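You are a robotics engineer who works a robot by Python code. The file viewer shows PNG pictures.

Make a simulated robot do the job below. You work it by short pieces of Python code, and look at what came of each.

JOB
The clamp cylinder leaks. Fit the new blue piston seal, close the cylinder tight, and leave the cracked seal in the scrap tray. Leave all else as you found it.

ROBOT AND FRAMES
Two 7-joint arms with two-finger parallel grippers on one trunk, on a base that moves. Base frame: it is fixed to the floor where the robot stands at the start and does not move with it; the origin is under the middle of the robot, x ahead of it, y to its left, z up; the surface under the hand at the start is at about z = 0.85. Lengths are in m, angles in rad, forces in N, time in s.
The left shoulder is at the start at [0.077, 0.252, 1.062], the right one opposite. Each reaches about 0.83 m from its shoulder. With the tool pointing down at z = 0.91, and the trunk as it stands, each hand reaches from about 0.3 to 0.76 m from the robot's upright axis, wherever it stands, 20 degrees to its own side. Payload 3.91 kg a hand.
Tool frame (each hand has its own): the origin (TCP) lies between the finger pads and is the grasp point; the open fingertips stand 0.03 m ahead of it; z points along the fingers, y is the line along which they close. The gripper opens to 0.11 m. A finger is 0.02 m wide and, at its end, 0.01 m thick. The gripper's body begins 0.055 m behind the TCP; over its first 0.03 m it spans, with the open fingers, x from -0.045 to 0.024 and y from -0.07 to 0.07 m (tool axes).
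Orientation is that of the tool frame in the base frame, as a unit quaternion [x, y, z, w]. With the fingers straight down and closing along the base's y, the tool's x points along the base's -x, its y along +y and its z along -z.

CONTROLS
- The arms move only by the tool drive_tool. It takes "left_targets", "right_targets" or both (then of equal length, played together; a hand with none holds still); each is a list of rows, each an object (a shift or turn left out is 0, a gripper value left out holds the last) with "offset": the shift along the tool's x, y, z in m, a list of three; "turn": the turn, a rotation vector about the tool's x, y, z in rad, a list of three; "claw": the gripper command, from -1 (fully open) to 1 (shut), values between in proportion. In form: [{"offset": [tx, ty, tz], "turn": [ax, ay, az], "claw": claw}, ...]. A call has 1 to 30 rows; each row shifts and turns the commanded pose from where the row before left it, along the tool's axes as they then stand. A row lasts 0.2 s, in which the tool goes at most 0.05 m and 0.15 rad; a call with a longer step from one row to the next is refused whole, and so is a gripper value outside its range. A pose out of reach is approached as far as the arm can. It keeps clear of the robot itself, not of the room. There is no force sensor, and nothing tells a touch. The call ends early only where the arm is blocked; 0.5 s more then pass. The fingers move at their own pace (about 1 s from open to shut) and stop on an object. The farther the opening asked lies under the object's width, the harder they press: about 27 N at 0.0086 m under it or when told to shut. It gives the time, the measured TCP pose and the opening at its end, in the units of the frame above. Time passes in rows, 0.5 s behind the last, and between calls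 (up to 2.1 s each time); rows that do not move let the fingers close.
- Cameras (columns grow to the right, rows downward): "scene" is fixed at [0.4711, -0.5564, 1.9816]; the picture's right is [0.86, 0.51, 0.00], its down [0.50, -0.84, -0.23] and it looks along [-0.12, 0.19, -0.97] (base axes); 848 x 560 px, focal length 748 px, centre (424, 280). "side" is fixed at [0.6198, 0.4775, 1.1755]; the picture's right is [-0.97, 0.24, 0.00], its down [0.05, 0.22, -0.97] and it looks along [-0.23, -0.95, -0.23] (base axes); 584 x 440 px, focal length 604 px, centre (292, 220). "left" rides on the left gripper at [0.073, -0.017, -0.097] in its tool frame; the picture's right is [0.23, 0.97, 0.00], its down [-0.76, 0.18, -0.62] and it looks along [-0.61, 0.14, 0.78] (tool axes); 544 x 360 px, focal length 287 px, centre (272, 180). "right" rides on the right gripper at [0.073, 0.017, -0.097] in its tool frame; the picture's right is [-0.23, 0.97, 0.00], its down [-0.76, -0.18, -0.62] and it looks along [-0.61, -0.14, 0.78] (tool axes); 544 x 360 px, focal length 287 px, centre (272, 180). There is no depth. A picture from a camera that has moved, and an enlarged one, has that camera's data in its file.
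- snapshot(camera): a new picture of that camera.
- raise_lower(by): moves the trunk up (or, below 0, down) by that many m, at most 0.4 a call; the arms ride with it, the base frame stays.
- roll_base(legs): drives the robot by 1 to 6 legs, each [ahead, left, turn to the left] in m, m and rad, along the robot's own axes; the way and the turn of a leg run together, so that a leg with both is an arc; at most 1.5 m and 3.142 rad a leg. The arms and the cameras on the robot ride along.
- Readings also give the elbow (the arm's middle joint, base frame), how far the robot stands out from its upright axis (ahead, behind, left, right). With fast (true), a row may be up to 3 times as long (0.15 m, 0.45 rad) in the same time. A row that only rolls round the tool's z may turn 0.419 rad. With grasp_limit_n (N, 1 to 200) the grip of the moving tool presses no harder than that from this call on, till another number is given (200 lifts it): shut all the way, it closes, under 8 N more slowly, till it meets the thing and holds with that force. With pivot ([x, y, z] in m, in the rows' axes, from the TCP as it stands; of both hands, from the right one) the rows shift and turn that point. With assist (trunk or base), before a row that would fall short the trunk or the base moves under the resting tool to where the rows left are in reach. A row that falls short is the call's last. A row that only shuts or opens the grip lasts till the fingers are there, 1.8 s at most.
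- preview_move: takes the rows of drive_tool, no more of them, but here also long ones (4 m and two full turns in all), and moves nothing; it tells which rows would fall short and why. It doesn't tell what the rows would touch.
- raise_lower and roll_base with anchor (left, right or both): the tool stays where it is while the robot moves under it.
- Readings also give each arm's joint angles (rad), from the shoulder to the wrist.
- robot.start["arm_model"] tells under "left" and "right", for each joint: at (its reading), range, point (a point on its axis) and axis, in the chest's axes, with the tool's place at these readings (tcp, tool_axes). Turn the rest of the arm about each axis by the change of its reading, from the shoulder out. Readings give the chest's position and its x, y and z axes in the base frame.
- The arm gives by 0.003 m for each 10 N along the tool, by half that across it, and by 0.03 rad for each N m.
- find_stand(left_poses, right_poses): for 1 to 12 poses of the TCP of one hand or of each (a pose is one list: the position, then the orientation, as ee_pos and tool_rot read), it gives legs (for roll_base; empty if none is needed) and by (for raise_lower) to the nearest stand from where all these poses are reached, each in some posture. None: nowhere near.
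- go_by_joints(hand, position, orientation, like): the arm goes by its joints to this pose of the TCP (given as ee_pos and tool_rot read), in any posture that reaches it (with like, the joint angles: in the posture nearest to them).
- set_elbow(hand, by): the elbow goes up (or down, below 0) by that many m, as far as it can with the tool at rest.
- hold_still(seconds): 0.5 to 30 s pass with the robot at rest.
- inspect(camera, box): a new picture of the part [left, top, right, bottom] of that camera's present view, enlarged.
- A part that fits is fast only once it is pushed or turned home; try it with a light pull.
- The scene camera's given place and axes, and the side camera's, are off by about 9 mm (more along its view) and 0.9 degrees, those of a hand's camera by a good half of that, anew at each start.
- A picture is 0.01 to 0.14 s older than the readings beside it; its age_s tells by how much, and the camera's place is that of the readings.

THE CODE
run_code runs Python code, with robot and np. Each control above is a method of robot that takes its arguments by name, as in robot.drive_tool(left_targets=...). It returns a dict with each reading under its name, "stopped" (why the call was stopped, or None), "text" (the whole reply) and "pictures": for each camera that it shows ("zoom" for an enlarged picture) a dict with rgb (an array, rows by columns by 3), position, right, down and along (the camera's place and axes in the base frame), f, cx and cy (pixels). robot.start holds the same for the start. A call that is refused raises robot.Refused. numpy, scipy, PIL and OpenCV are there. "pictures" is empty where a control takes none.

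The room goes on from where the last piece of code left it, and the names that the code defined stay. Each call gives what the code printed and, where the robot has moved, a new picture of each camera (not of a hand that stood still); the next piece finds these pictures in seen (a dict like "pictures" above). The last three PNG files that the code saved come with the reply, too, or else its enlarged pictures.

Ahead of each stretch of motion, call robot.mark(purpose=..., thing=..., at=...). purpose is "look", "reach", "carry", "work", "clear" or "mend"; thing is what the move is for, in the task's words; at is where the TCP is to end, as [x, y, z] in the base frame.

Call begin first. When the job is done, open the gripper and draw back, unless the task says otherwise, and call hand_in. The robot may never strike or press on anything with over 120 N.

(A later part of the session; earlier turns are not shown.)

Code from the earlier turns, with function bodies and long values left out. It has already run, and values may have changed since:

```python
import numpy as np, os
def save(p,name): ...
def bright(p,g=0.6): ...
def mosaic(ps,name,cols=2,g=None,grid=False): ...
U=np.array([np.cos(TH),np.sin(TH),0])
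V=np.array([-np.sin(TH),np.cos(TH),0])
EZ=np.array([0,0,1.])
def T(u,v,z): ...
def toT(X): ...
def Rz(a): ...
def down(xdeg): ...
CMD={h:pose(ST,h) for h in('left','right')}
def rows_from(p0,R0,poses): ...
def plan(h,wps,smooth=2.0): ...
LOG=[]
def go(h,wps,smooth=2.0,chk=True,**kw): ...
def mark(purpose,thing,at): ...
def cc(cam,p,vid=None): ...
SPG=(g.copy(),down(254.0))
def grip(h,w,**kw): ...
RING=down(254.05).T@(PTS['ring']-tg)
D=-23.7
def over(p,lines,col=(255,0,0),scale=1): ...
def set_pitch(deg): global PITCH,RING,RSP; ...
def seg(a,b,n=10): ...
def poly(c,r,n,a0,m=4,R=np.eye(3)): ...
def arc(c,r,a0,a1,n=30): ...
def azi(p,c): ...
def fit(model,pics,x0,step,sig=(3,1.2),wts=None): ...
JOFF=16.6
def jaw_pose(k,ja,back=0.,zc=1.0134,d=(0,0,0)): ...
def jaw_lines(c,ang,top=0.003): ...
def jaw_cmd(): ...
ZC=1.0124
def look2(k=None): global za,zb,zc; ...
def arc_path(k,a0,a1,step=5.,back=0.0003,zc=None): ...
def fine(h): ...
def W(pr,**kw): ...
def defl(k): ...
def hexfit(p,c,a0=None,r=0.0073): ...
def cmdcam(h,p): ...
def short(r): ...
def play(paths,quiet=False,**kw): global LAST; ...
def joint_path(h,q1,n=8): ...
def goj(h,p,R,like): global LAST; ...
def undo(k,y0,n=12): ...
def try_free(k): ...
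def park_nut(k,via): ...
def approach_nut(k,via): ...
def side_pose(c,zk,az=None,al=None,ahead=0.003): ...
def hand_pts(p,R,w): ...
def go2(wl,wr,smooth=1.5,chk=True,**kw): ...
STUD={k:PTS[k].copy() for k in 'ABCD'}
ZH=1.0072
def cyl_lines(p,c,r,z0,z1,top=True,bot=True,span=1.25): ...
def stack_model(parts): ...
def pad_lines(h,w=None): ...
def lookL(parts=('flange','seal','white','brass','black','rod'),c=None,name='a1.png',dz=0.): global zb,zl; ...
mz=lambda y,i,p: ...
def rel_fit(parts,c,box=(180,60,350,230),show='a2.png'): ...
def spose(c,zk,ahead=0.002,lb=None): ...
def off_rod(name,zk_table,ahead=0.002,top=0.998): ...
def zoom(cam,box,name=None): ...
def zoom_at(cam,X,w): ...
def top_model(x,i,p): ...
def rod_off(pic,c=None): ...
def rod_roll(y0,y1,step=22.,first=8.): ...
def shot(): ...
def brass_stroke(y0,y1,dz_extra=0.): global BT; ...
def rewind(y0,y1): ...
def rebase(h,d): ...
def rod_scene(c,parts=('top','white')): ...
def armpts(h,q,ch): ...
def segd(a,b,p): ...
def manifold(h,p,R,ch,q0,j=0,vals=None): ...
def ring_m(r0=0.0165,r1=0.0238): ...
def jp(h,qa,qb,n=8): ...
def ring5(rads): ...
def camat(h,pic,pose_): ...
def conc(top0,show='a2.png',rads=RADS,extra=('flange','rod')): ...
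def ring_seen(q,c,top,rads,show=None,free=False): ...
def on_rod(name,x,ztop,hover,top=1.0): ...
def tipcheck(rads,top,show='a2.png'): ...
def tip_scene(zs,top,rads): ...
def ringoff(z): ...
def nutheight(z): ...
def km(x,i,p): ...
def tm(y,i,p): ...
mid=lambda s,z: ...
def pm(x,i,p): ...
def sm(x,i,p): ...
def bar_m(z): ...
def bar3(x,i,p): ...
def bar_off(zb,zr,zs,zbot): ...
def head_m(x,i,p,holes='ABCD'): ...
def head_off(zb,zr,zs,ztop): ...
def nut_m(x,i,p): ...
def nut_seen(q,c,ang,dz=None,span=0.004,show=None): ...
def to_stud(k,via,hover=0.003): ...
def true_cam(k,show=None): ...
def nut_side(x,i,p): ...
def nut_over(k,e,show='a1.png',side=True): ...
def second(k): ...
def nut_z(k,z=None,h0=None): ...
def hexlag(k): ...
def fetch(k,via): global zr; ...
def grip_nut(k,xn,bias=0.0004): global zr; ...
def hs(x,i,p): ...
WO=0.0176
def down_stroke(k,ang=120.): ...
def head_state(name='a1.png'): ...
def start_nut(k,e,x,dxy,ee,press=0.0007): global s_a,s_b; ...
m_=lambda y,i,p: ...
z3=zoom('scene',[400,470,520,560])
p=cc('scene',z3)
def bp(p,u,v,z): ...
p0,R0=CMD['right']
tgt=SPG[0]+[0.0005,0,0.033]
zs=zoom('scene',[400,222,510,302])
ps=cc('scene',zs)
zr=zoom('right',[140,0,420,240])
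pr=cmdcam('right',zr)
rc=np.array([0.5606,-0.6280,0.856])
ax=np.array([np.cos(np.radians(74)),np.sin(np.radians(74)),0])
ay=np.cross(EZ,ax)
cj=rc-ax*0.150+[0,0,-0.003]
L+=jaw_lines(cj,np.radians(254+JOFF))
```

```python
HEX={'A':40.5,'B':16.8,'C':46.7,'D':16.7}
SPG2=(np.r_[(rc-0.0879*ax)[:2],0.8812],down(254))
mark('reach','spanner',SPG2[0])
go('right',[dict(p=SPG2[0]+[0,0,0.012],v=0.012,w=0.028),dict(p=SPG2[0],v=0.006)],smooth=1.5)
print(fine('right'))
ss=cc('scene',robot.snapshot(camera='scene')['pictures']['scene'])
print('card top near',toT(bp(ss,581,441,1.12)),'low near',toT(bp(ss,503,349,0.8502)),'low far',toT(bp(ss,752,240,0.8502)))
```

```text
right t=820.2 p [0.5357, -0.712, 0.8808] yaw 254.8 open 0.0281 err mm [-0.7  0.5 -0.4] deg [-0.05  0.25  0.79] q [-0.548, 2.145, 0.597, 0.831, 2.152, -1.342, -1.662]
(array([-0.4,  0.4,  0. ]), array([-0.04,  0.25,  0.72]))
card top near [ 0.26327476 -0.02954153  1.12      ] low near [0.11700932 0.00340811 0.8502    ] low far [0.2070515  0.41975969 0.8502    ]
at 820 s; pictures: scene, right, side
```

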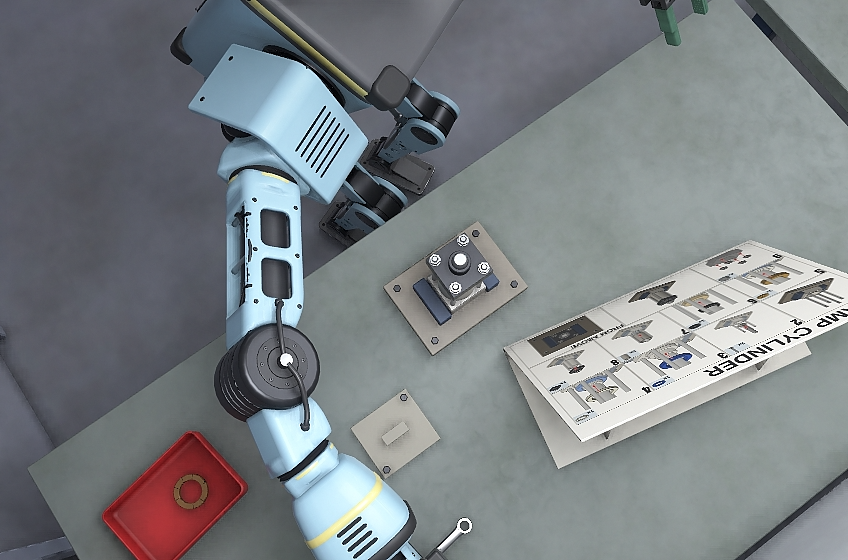

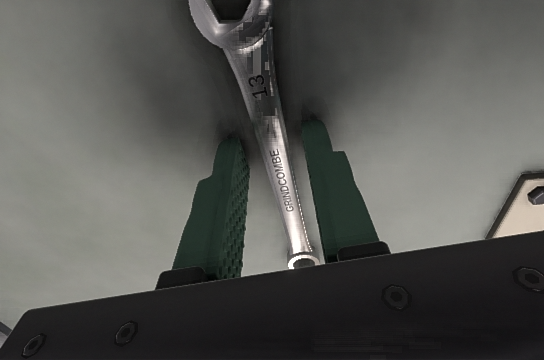

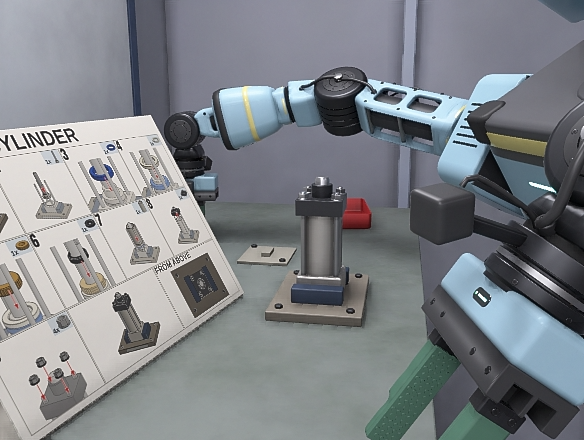

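```python
grip('right',0,grasp_limit_n=200)
set_pitch(0); JAW=np.array([0.0621,-0.0019,0.0247])
print(fine('right'))
zr=zoom('right',[170,0,320,100]); pr=cmdcam('right',zr); c,ang=jaw_cmd(); print(c)
save(over(bright(pr,0.8),jaw_lines(c,ang),scale=2),'a1.png')
def prevw(wps):
    path=plan('right',wps); step=max(1,int(np.ceil(len(path)/30))); pp=[x[:2] for x in path[step-1::step]]+([path[-1][:2]] if len(path)%step else [])
    r=robot.preview_move(right_targets=rows_from(*CMD['right'],pp[-30:] if len(pp)>30 else pp)); return r['text']
def prevp(poses):
    return robot.preview_move(right_targets=rows_from(*CMD['right'],poses))['text']
up=(CMD['right'][0]+[0,0,0.1],CMD['right'][1])
print(prevp([up,(T(0.1,-0.15,1.09),down(235)),jaw_pose('D',256.7,0.02,1.06),jaw_pose('D',256.7,0,ZC),jaw_pose('D',220,0,ZC),jaw_pose('C',200,0.02,1.06),jaw_pose('B',136.8,0.02,ZC),jaw_pose('B',136.8,0,ZC),jaw_pose('B',97,0,ZC),jaw_pose('A',100.5,0.02,ZC),jaw_pose('A',100.5,0,ZC),jaw_pose('A',80,0,ZC),jaw_pose('A',70,0,ZC),jaw_pose('A',60,0,ZC)]))
```

```text
right t=820.7 p [0.5357, -0.712, 0.8808] yaw 254.6 open 0.0131 err mm [-0.7  0.5 -0.4] deg [0.02 0.16 0.56] q [-0.548, 2.145, 0.597, 0.831, 2.154, -1.34, -1.662]
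(array([-0.4,  0.5,  0. ]), array([-0.01,  0.2 ,  0.6 ]))
[ 0.52108079 -0.77271297  0.8565    ]
right hand would fall short: row 13, 14 (row 13: joint 2, 7 at its end (1 is at the shoulder); short by 0.005 m and 0.052 rad; another posture of the arm reaches the last pose; with assist the robot looks for a place from which the rows are in reach)
at 821 s; pictures: scene, right, side, a1.png
```

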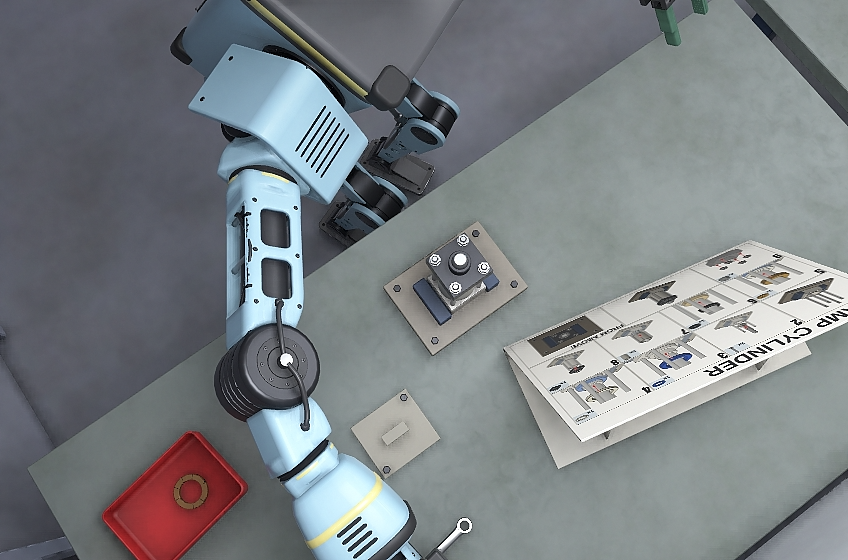

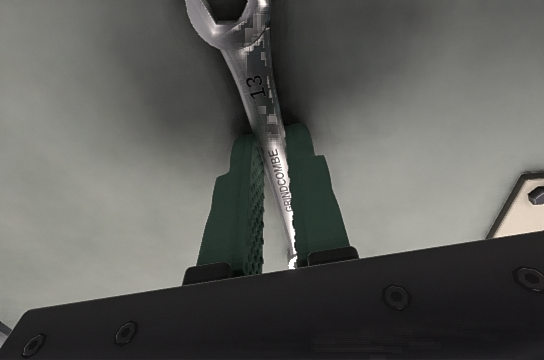

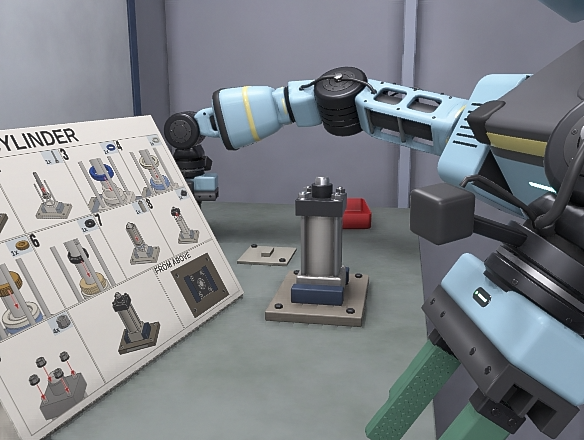

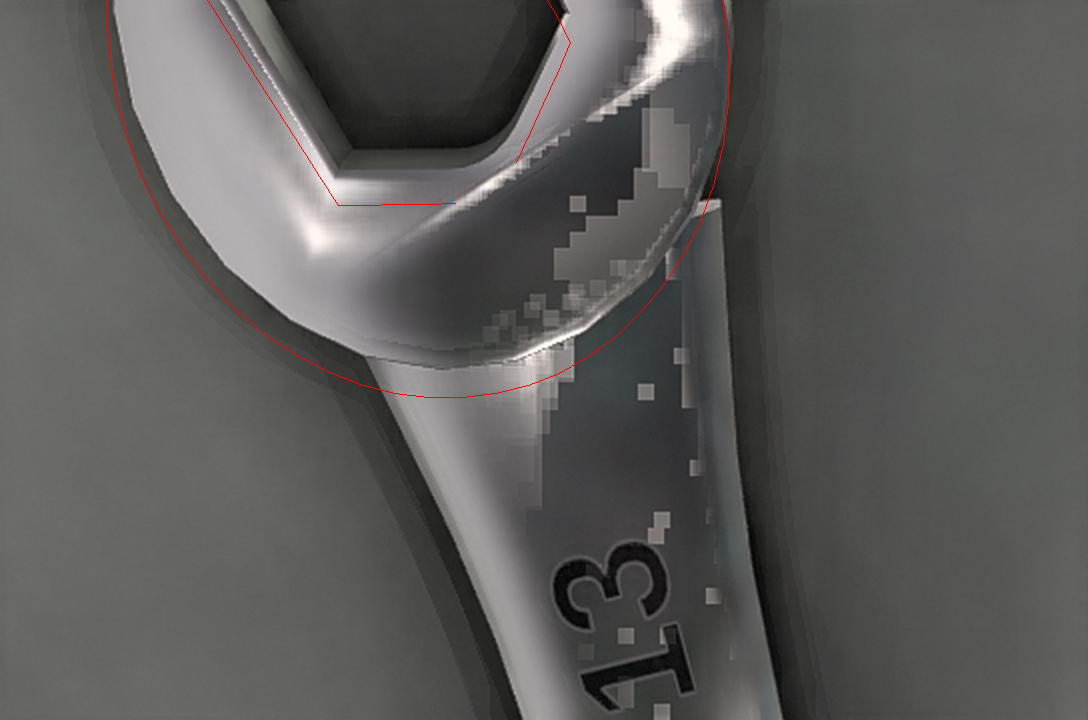

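```python
JAW=np.array([0.063,-0.0019,0.0255])
e=jaw_pose('D',256.7,0.022,ZC+0.006); e1=jaw_pose('D',256.7,0.026,ZC+0.03)
mark('carry','spanner',e[0])
p0,R0=CMD['right']
go('right',[dict(p=p0+[0,0,0.02],v=0.012),dict(p=T(0.24,-0.25,0.99),v=0.04),dict(p=T(0.11,-0.12,1.09),R=down(238),v=0.045),dict(p=T(0.04,0.05,1.09),R=down(222),v=0.045),W(e1,v=0.03),W(e,v=0.01)])
print(fine('right')); look2()
```

```text
right t=825.0 p [0.4231, -0.2452, 1.0438] yaw 217.1 open 0.0131 err mm [-4.4  1.3 -0.1] deg [ 0.04 -0.11  0.69] q [-0.12, 2.44, 1.049, 2.023, 2.201, -1.417, 0.447]
(array([-4.5,  0.2, -0.4]), array([ 0.03, -0.1 ,  0.61]))
at 825 s; pictures: scene, right, side, a1.png
```

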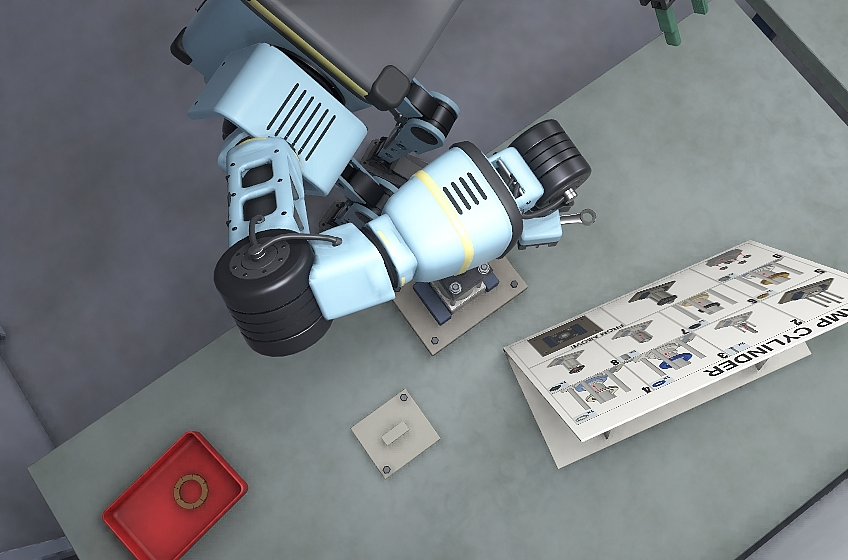

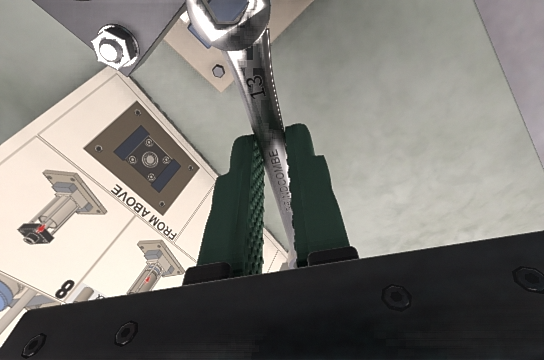

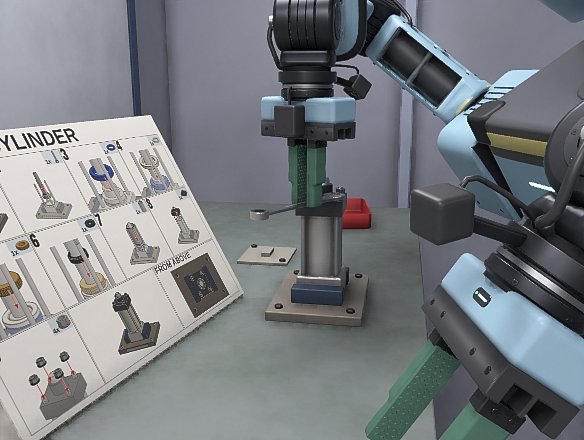

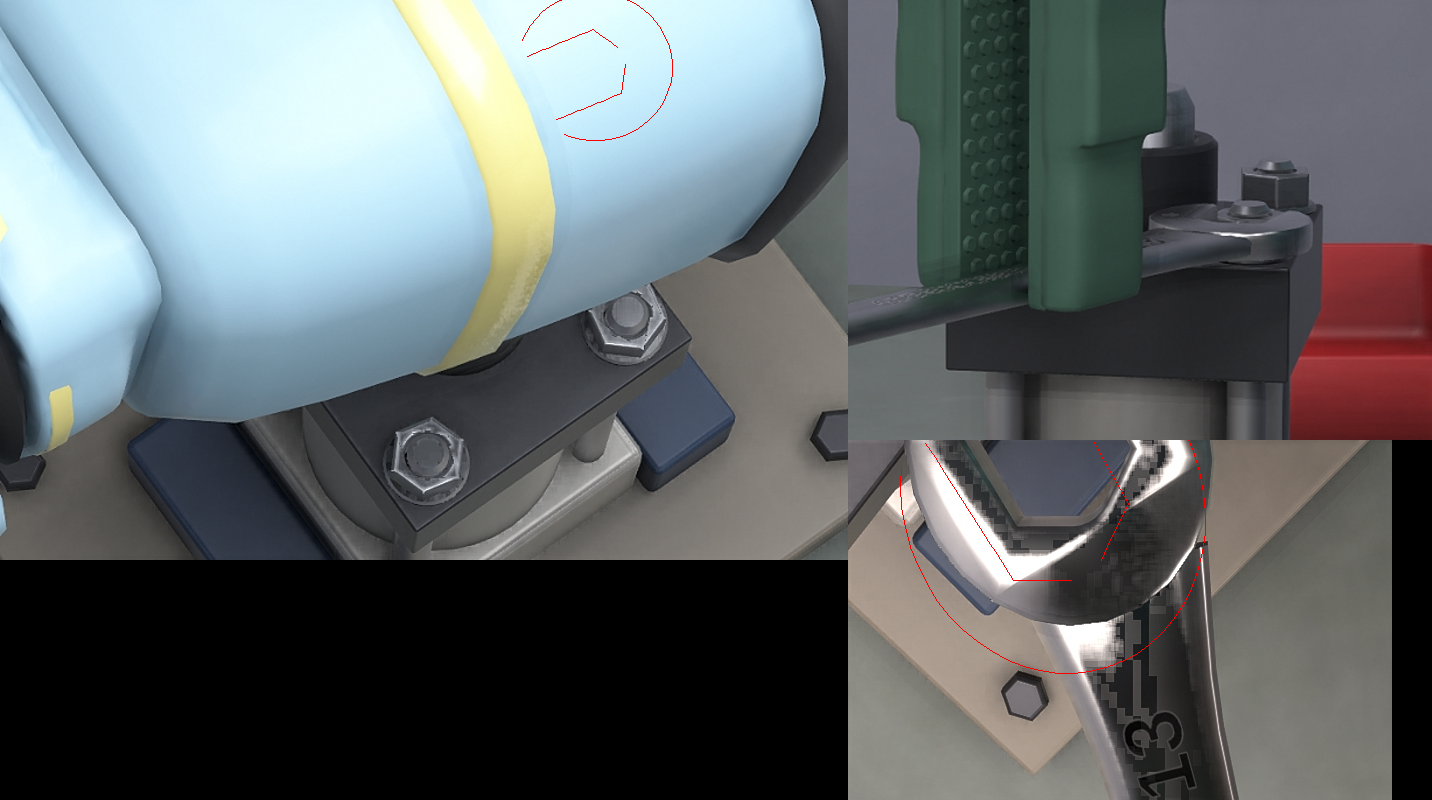

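```python
fs=[fine('right') for _ in range(3)]; print(fs)
CMD['right']=(CMD['right'][0]+[-0.0045,0.0005,0],Rz(np.radians(0.6))@CMD['right'][1])
print(fine('right'))
c,ang=jaw_cmd()
zb=zoom_at('side',c,44); zr=zoom('right',[170,0,320,100]); pb=cc('side',zb); pr=cmdcam('right',zr)
a=azi(pb,c)
Lb=jaw_lines(c,ang)+[arc(c+Rz(ang)@[-0.0012,0,-0.003],0.0146,a-1.4,a+1.4)]+[arc(STUD['D'],0.003,0,6.283)]
mosaic([over(bright(pb,0.7),Lb,scale=1.5),over(bright(pr,0.8),jaw_lines(c,ang),scale=1.5)],'a1.png')
zz=zoom('side',[240,185,300,230]); save(over(bright(cc('side',zz),0.7),[arc(CMD['right'][0]+CMD['right'][1]@(RING+[0.0009,0,0]),0.0095,0,6.283)],scale=1.3),'a2.png')
```

```text
[(array([-4.5,  0.2, -0.4]), array([ 0.03, -0.1 ,  0.61])), (array([-4.5,  0.2, -0.4]), array([ 0.03, -0.1 ,  0.61])), (array([-4.5,  0.2, -0.4]), array([ 0.03, -0.1 ,  0.61]))]
(array([ 0. , -0.3, -0.4]), array([ 0.03, -0.1 ,  0.01]))
a1.png cell 876 660
at 825 s; pictures: a1.png, a2.png
```

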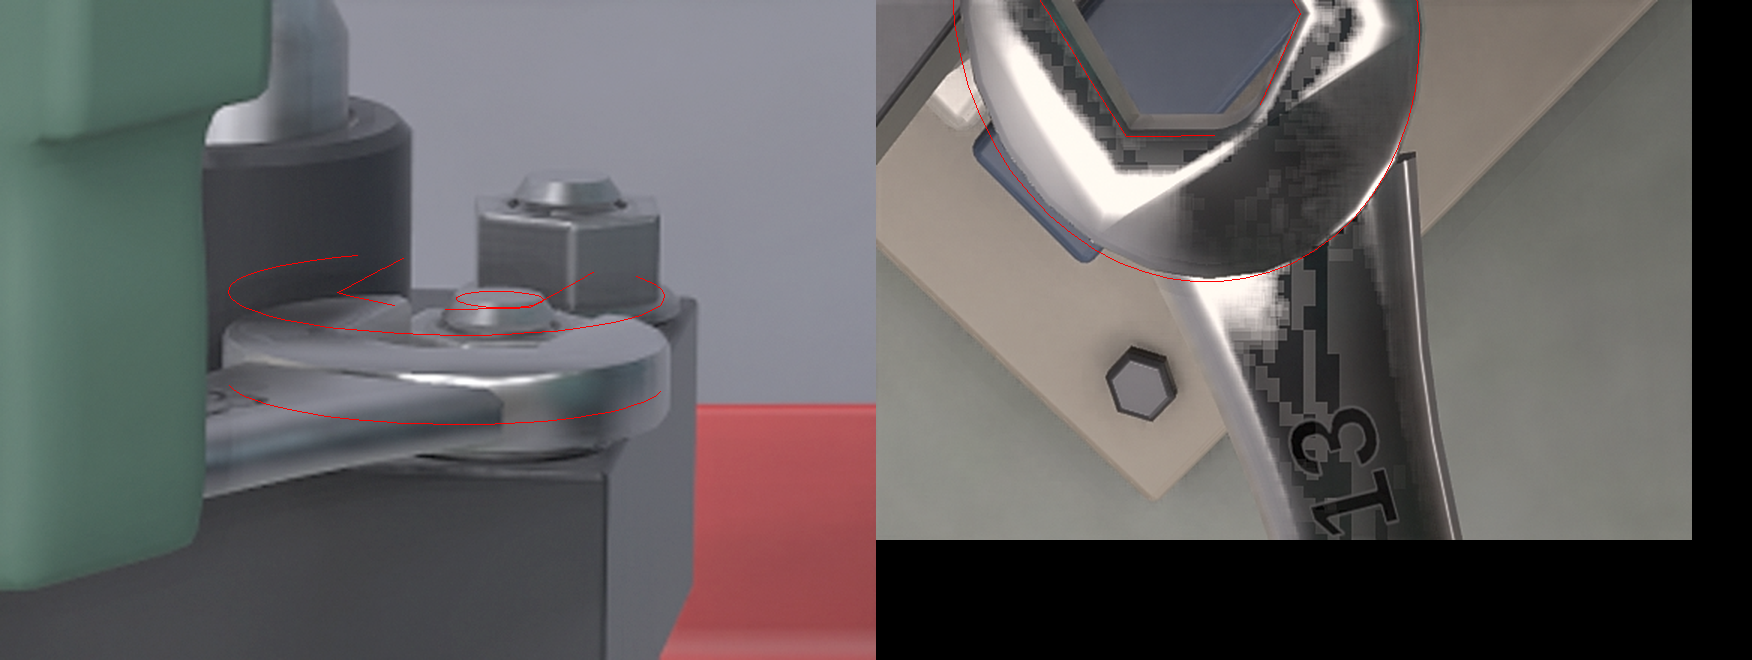

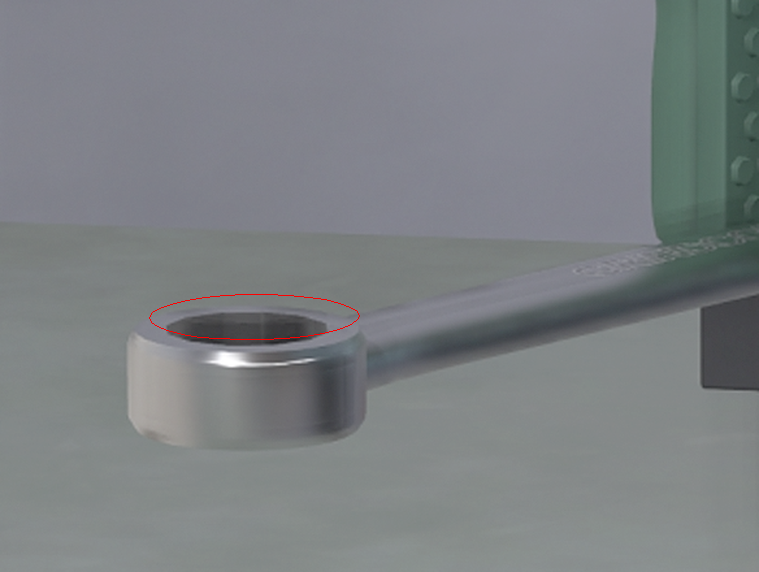

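```python
JAW=np.array([0.063,-0.0019,0.0272]); ZC=1.0121
def jaw_fit():
    zr=zoom('right',[170,0,320,100]); pr=cmdcam('right',zr); t,R=CMD['right']; c,ang=jaw_cmd()
    def m_j(y,i,p):
        L=jaw_lines(c+R@[y[0],y[1],0],ang+y[2],top=0.0029); return L[:4]
    y=fit(m_j,[pr],[0,0,0],[0.0002,0.0002,0.02],sig=(3,1.5)); 
    return y,over(bright(pr,0.8),jaw_lines(c+R@[y[0],y[1],0],ang+y[2],top=0.0029),scale=2)
y,im=jaw_fit(); print(y[:2]*1000,np.degrees(y[2])); save(im,'a1.png')
# nut C seen by the hand camera: checks the hand's place relative to the head
zr=zoom('right',[75,15,155,68]); pr=cmdcam('right',zr); c=STUD['C']*[1,1,0]+[0,0,ZH+0.0077]
yy=fit(lambda y,i,p:[poly(np.r_[y[:2],c[2]],0.0073,6,y[2],m=8)],[pr],[c[0],c[1],np.radians(HEX['C']+D)],[0.0003,0.0003,0.03],sig=(6,3,1.5))
print(np.round((yy[:2]-c[:2])*1000,2),(np.degrees(yy[2])-D)%60)
save(over(pr,[poly(np.r_[yy[:2],c[2]],0.0073,6,yy[2],m=8),arc(STUD['C'],0.003,0,6.283)],scale=1.5),'a2.png')
```

```text
[-0.06839071  0.20189488] -1.8595445620237625
[0.15 0.11] 48.823593357911676
at 825 s; pictures: a1.png, a2.png
```

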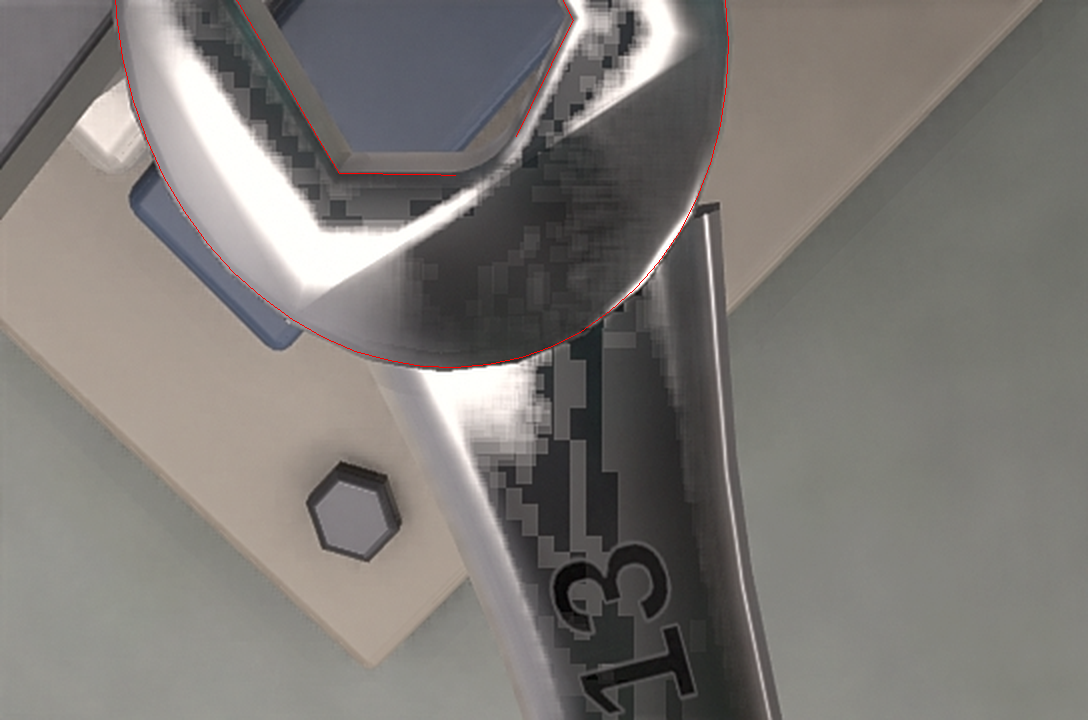

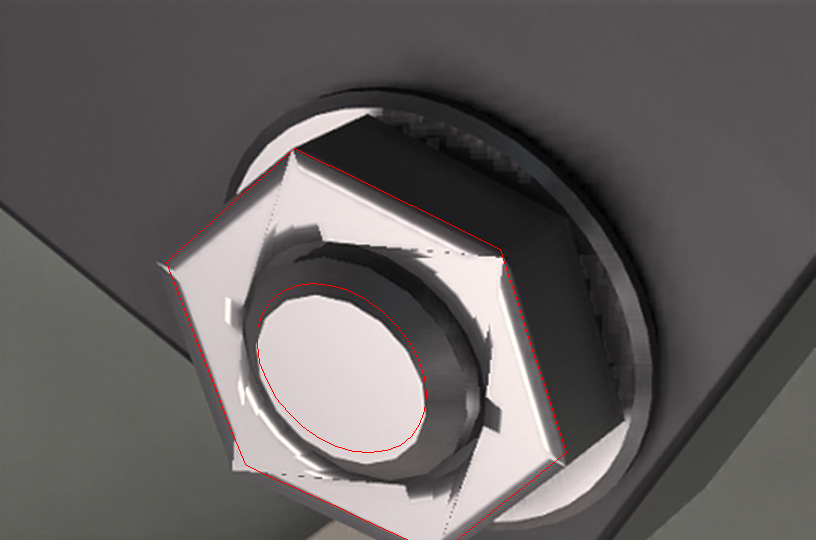

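```python
JAW=np.array([0.0629,-0.0017,0.0272]); JOFF=15.0
e=jaw_pose('D',256.7,0.0003,ZC)
mark('reach','tie-rod nut',e[0])
go('right',[W(jaw_pose('D',256.7,0.018,ZC),v=0.006),W(e,v=0.005)],smooth=1.5)
def look4(k):
    c,ang=jaw_cmd()
    zb=zoom_at('side',STUD[k]-[0,0,0.004],44); zr=zoom('right',[170,0,320,100]); pb=cc('side',zb); pr=cmdcam('right',zr)
    mosaic([over(bright(pb,0.7),[],scale=1.3),over(bright(pr,0.8),jaw_lines(c,ang),scale=1.5)],'a1.png')
    return pb,pr
defl('D'); pb0,pr0=look4('D')
```

```text
right t=826.7 p [0.4136, -0.2632, 1.0397] yaw 217.7 open 0.0131 err mm [ 0.2 -0.5  0.4] deg [ 0.18 -0.18 -0.33] q [-0.101, 2.379, 1.031, 2.07, 2.185, -1.424, 0.428]
  give: tangential -0.4 radial 0.2 z 0.5 mm, yaw -0.28 deg, tilt about radial 0.04 open 0.0131
a1.png cell 816 572
at 827 s; pictures: scene, right, side, a1.png
```

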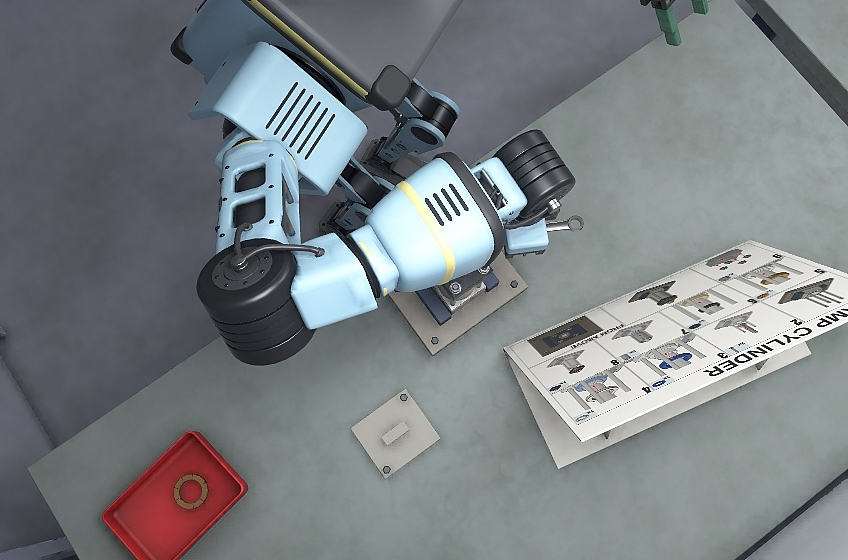

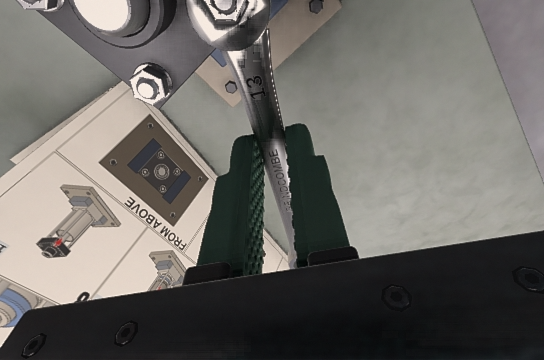

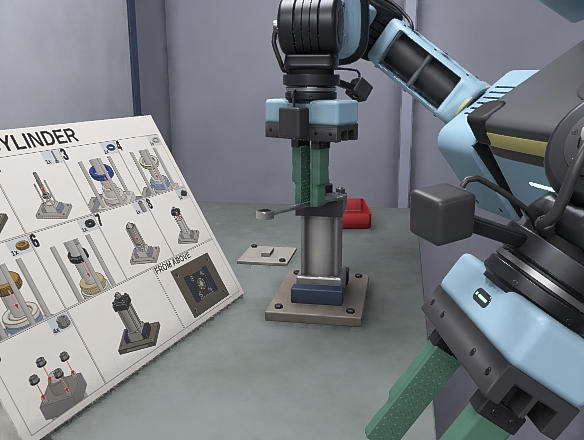

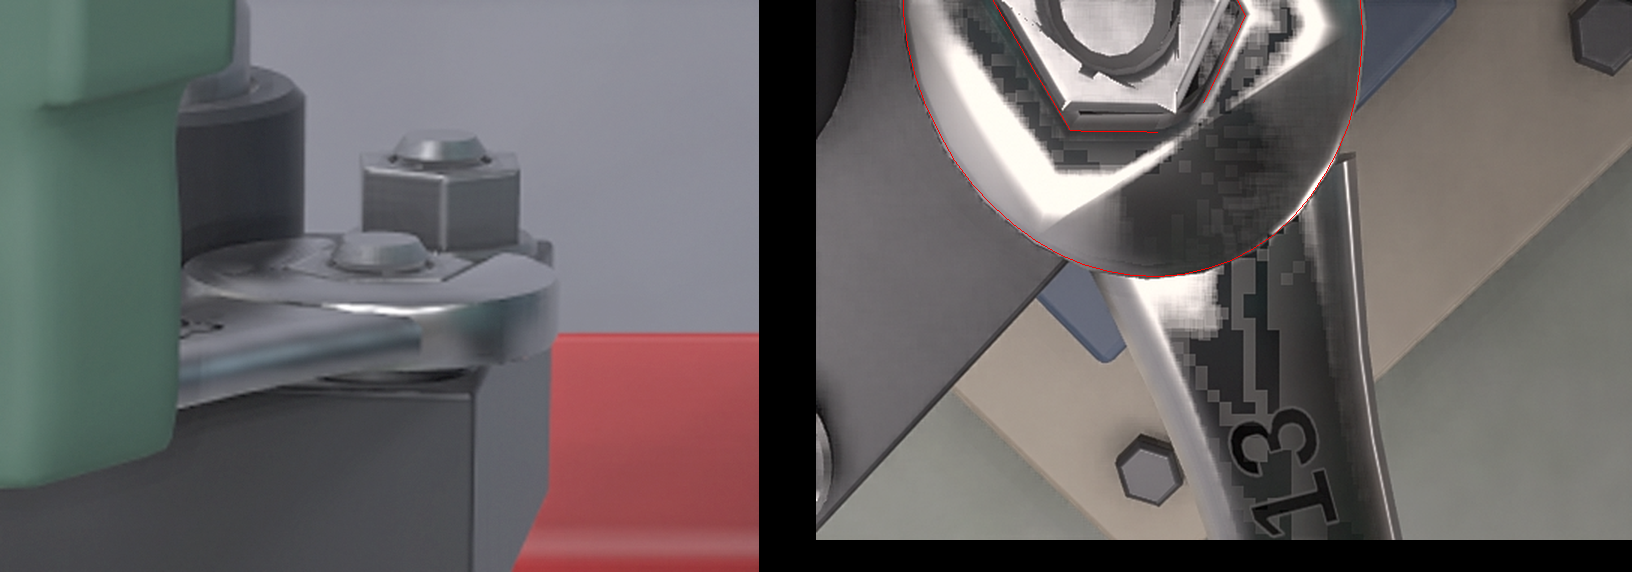

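```python
BK=-0.0002
pa=arc_path('D',256.7,236.7,step=4,back=BK,zc=ZC-0.0002)
mark('work','tie-rod nut',pa[-1][0])
play({'right':pa}); defl('D'); pb1,pr1=look4('D'); y,im=jaw_fit(); print(y[:2]*1000,np.degrees(y[2]))
```

```text
right t=828.1 p [0.4244, -0.2807, 1.0393] yaw 198.1 open 0.0131 err mm [0.6 1.3 0.2] deg [ 0.39 -0.29  0.06] q [-0.072, 2.356, 0.967, 2.042, 2.182, -1.422, 0.696]
  give: tangential 1.2 radial 1.4 z 0.9 mm, yaw 0.06 deg, tilt about radial 0.25 open 0.0131
a1.png cell 816 572
[ 0.35754397 -0.24225284] 1.5294107229404212
at 828 s; pictures: scene, right, side, a1.png
```

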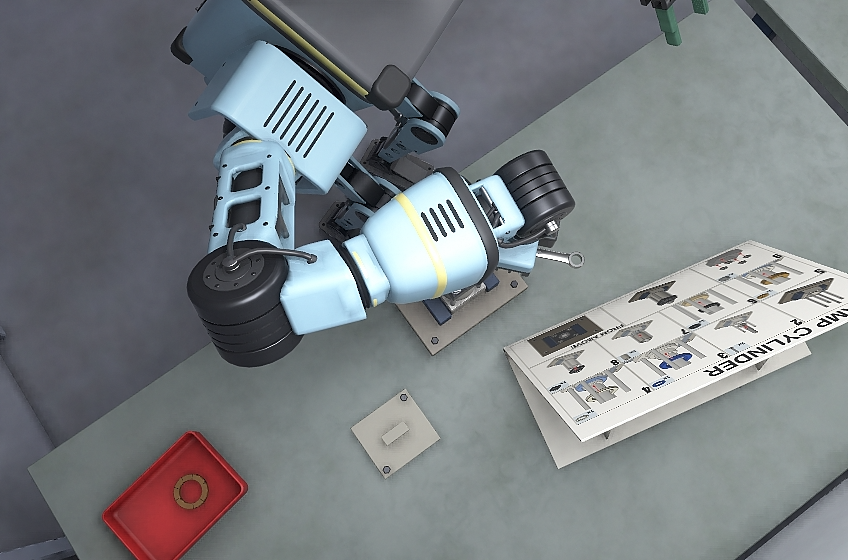

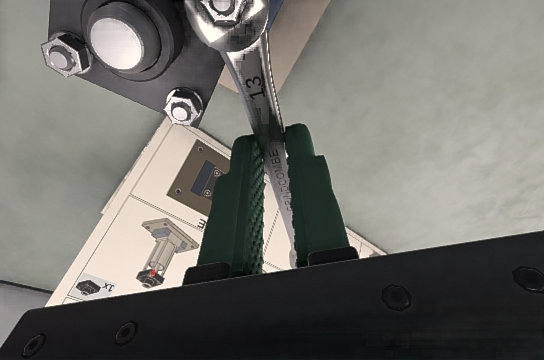

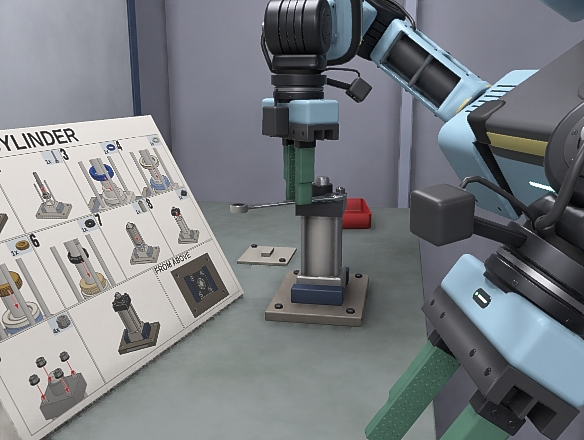

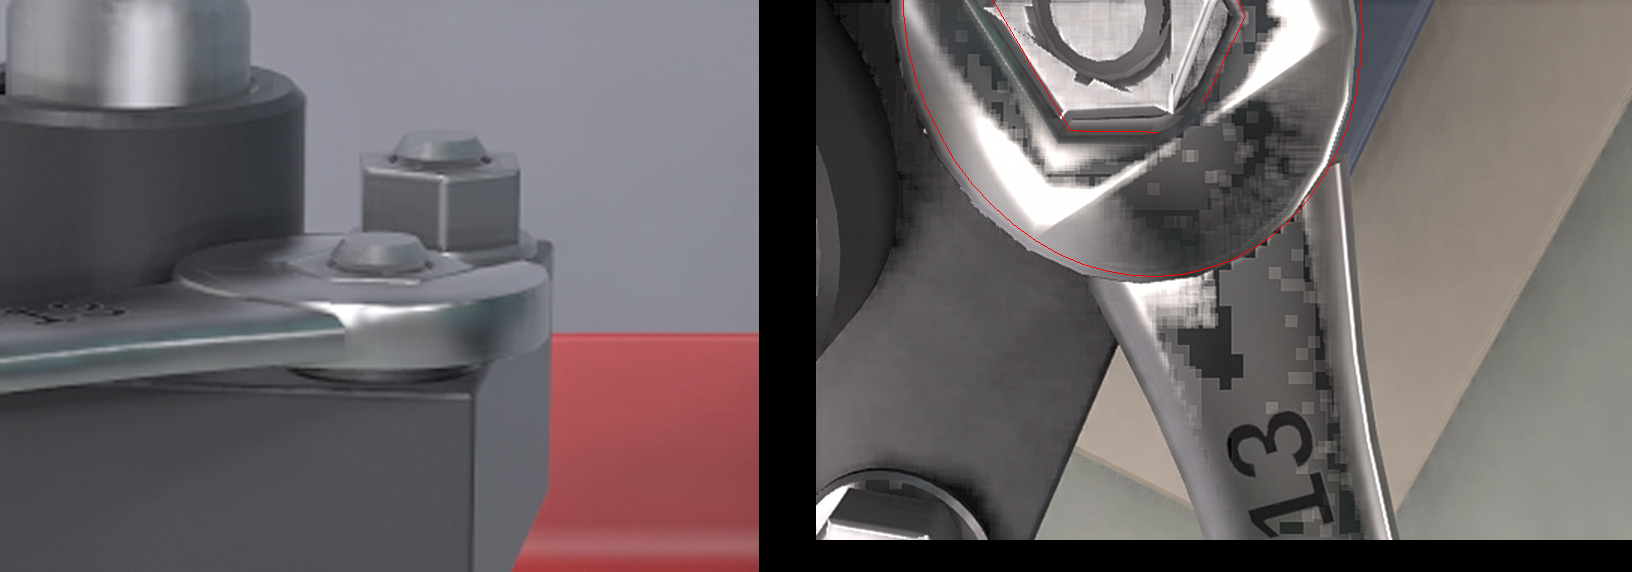

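```python
pa=arc_path('D',236.7,226.7,step=2.5,back=BK,zc=ZC-0.0003)
mark('work','tie-rod nut',pa[-1][0])
play({'right':pa}); defl('D'); pb2,pr2=look4('D'); y,im=jaw_fit(); print(y[:2]*1000,np.degrees(y[2]))
```

```text
right t=829.2 p [0.4286, -0.2905, 1.0402] yaw 188.3 open 0.0131 err mm [2.1 2.1 1.2] deg [ 0.47 -0.08  0.26] q [-0.044, 2.346, 0.923, 2.033, 2.187, -1.415, 0.829]
  give: tangential 1.8 radial 1.7 z 1.0 mm, yaw 0.24 deg, tilt about radial 0.40 open 0.0131
a1.png cell 816 572
[ 0.1790386  -0.70446018] 1.3667511664083563
at 829 s; pictures: scene, right, side, a1.png
```

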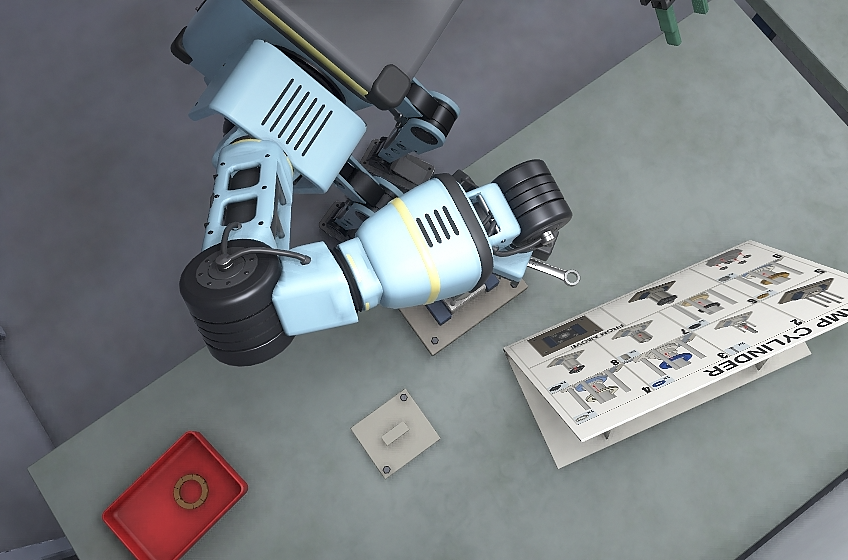

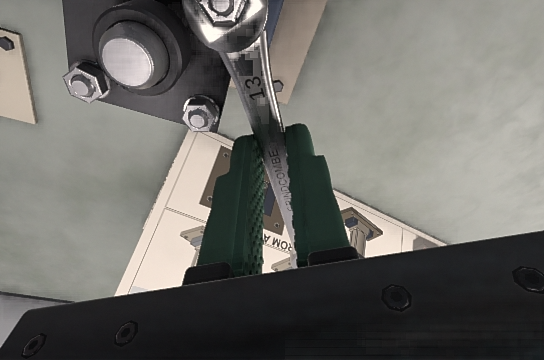

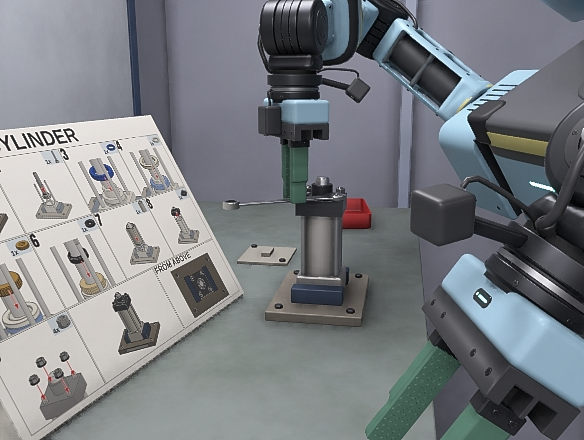

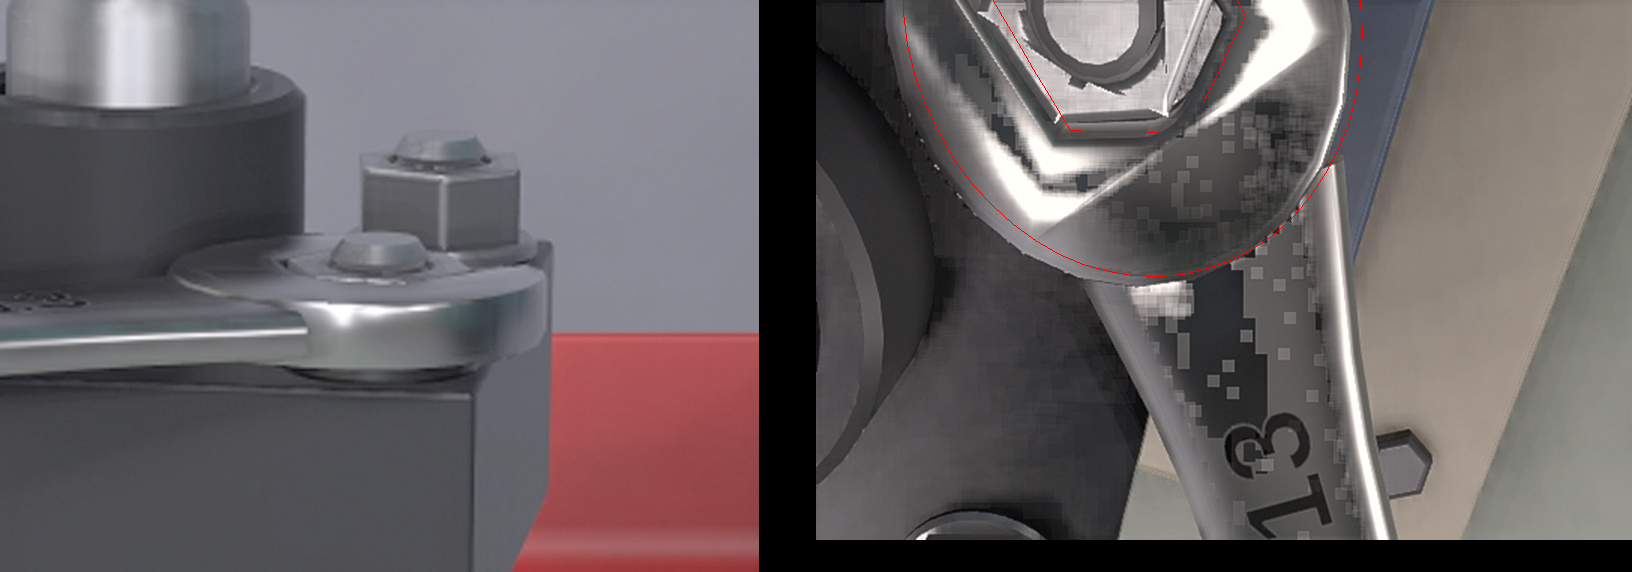

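```python
pa=arc_path('D',226.7,219.7,step=2.4,back=BK,zc=ZC-0.0004)
mark('work','tie-rod nut',pa[-1][0])
play({'right':pa}); defl('D'); pb3,pr3=look4('D'); y,im=jaw_fit(); print(y[:2]*1000,np.degrees(y[2]))
def true_jaw():
    # jaw direction from the ring end seen by the scene camera
    t,R=CMD['right']; X=t+R@(RING+[0.0009,0,0.001]); z=zoom_at('scene',X,40); p=cc('scene',z)
    y=fit(lambda y,i,p:[arc(np.r_[y,X[2]],0.0094,0,6.283),arc(np.r_[y,X[2]],0.0071,0,6.283)],[p],X[:2],[0.0005,0.0005],sig=(12,5,2))
    return y,X,over(p,[arc(np.r_[y,X[2]],0.0094,0,6.283)])
y,X,im=true_jaw(); d=np.r_[y,0]-STUD['D']*[1,1,0]; print(np.round((y-X[:2])*1000,1),np.degrees(np.arctan2(d@V,d@U)),np.linalg.norm(d)); save(im,'a2.png')
```

```text
right t=830.1 p [0.4287, -0.2981, 1.0399] yaw 181.5 open 0.0131 err mm [1.4 2.1 1. ] deg [ 0.58 -0.34  0.49] q [-0.023, 2.334, 0.892, 2.035, 2.187, -1.41, 0.925]
  give: tangential 2.1 radial 0.9 z 1.3 mm, yaw 0.49 deg, tilt about radial 0.61 open 0.0131
a1.png cell 816 572
[-0.32019503  1.11796477] -5.151455655538917
[1.  4.8] 27.150318184108354 0.15094890989183848
at 830 s; pictures: scene, right, side, a1.png, a2.png
```

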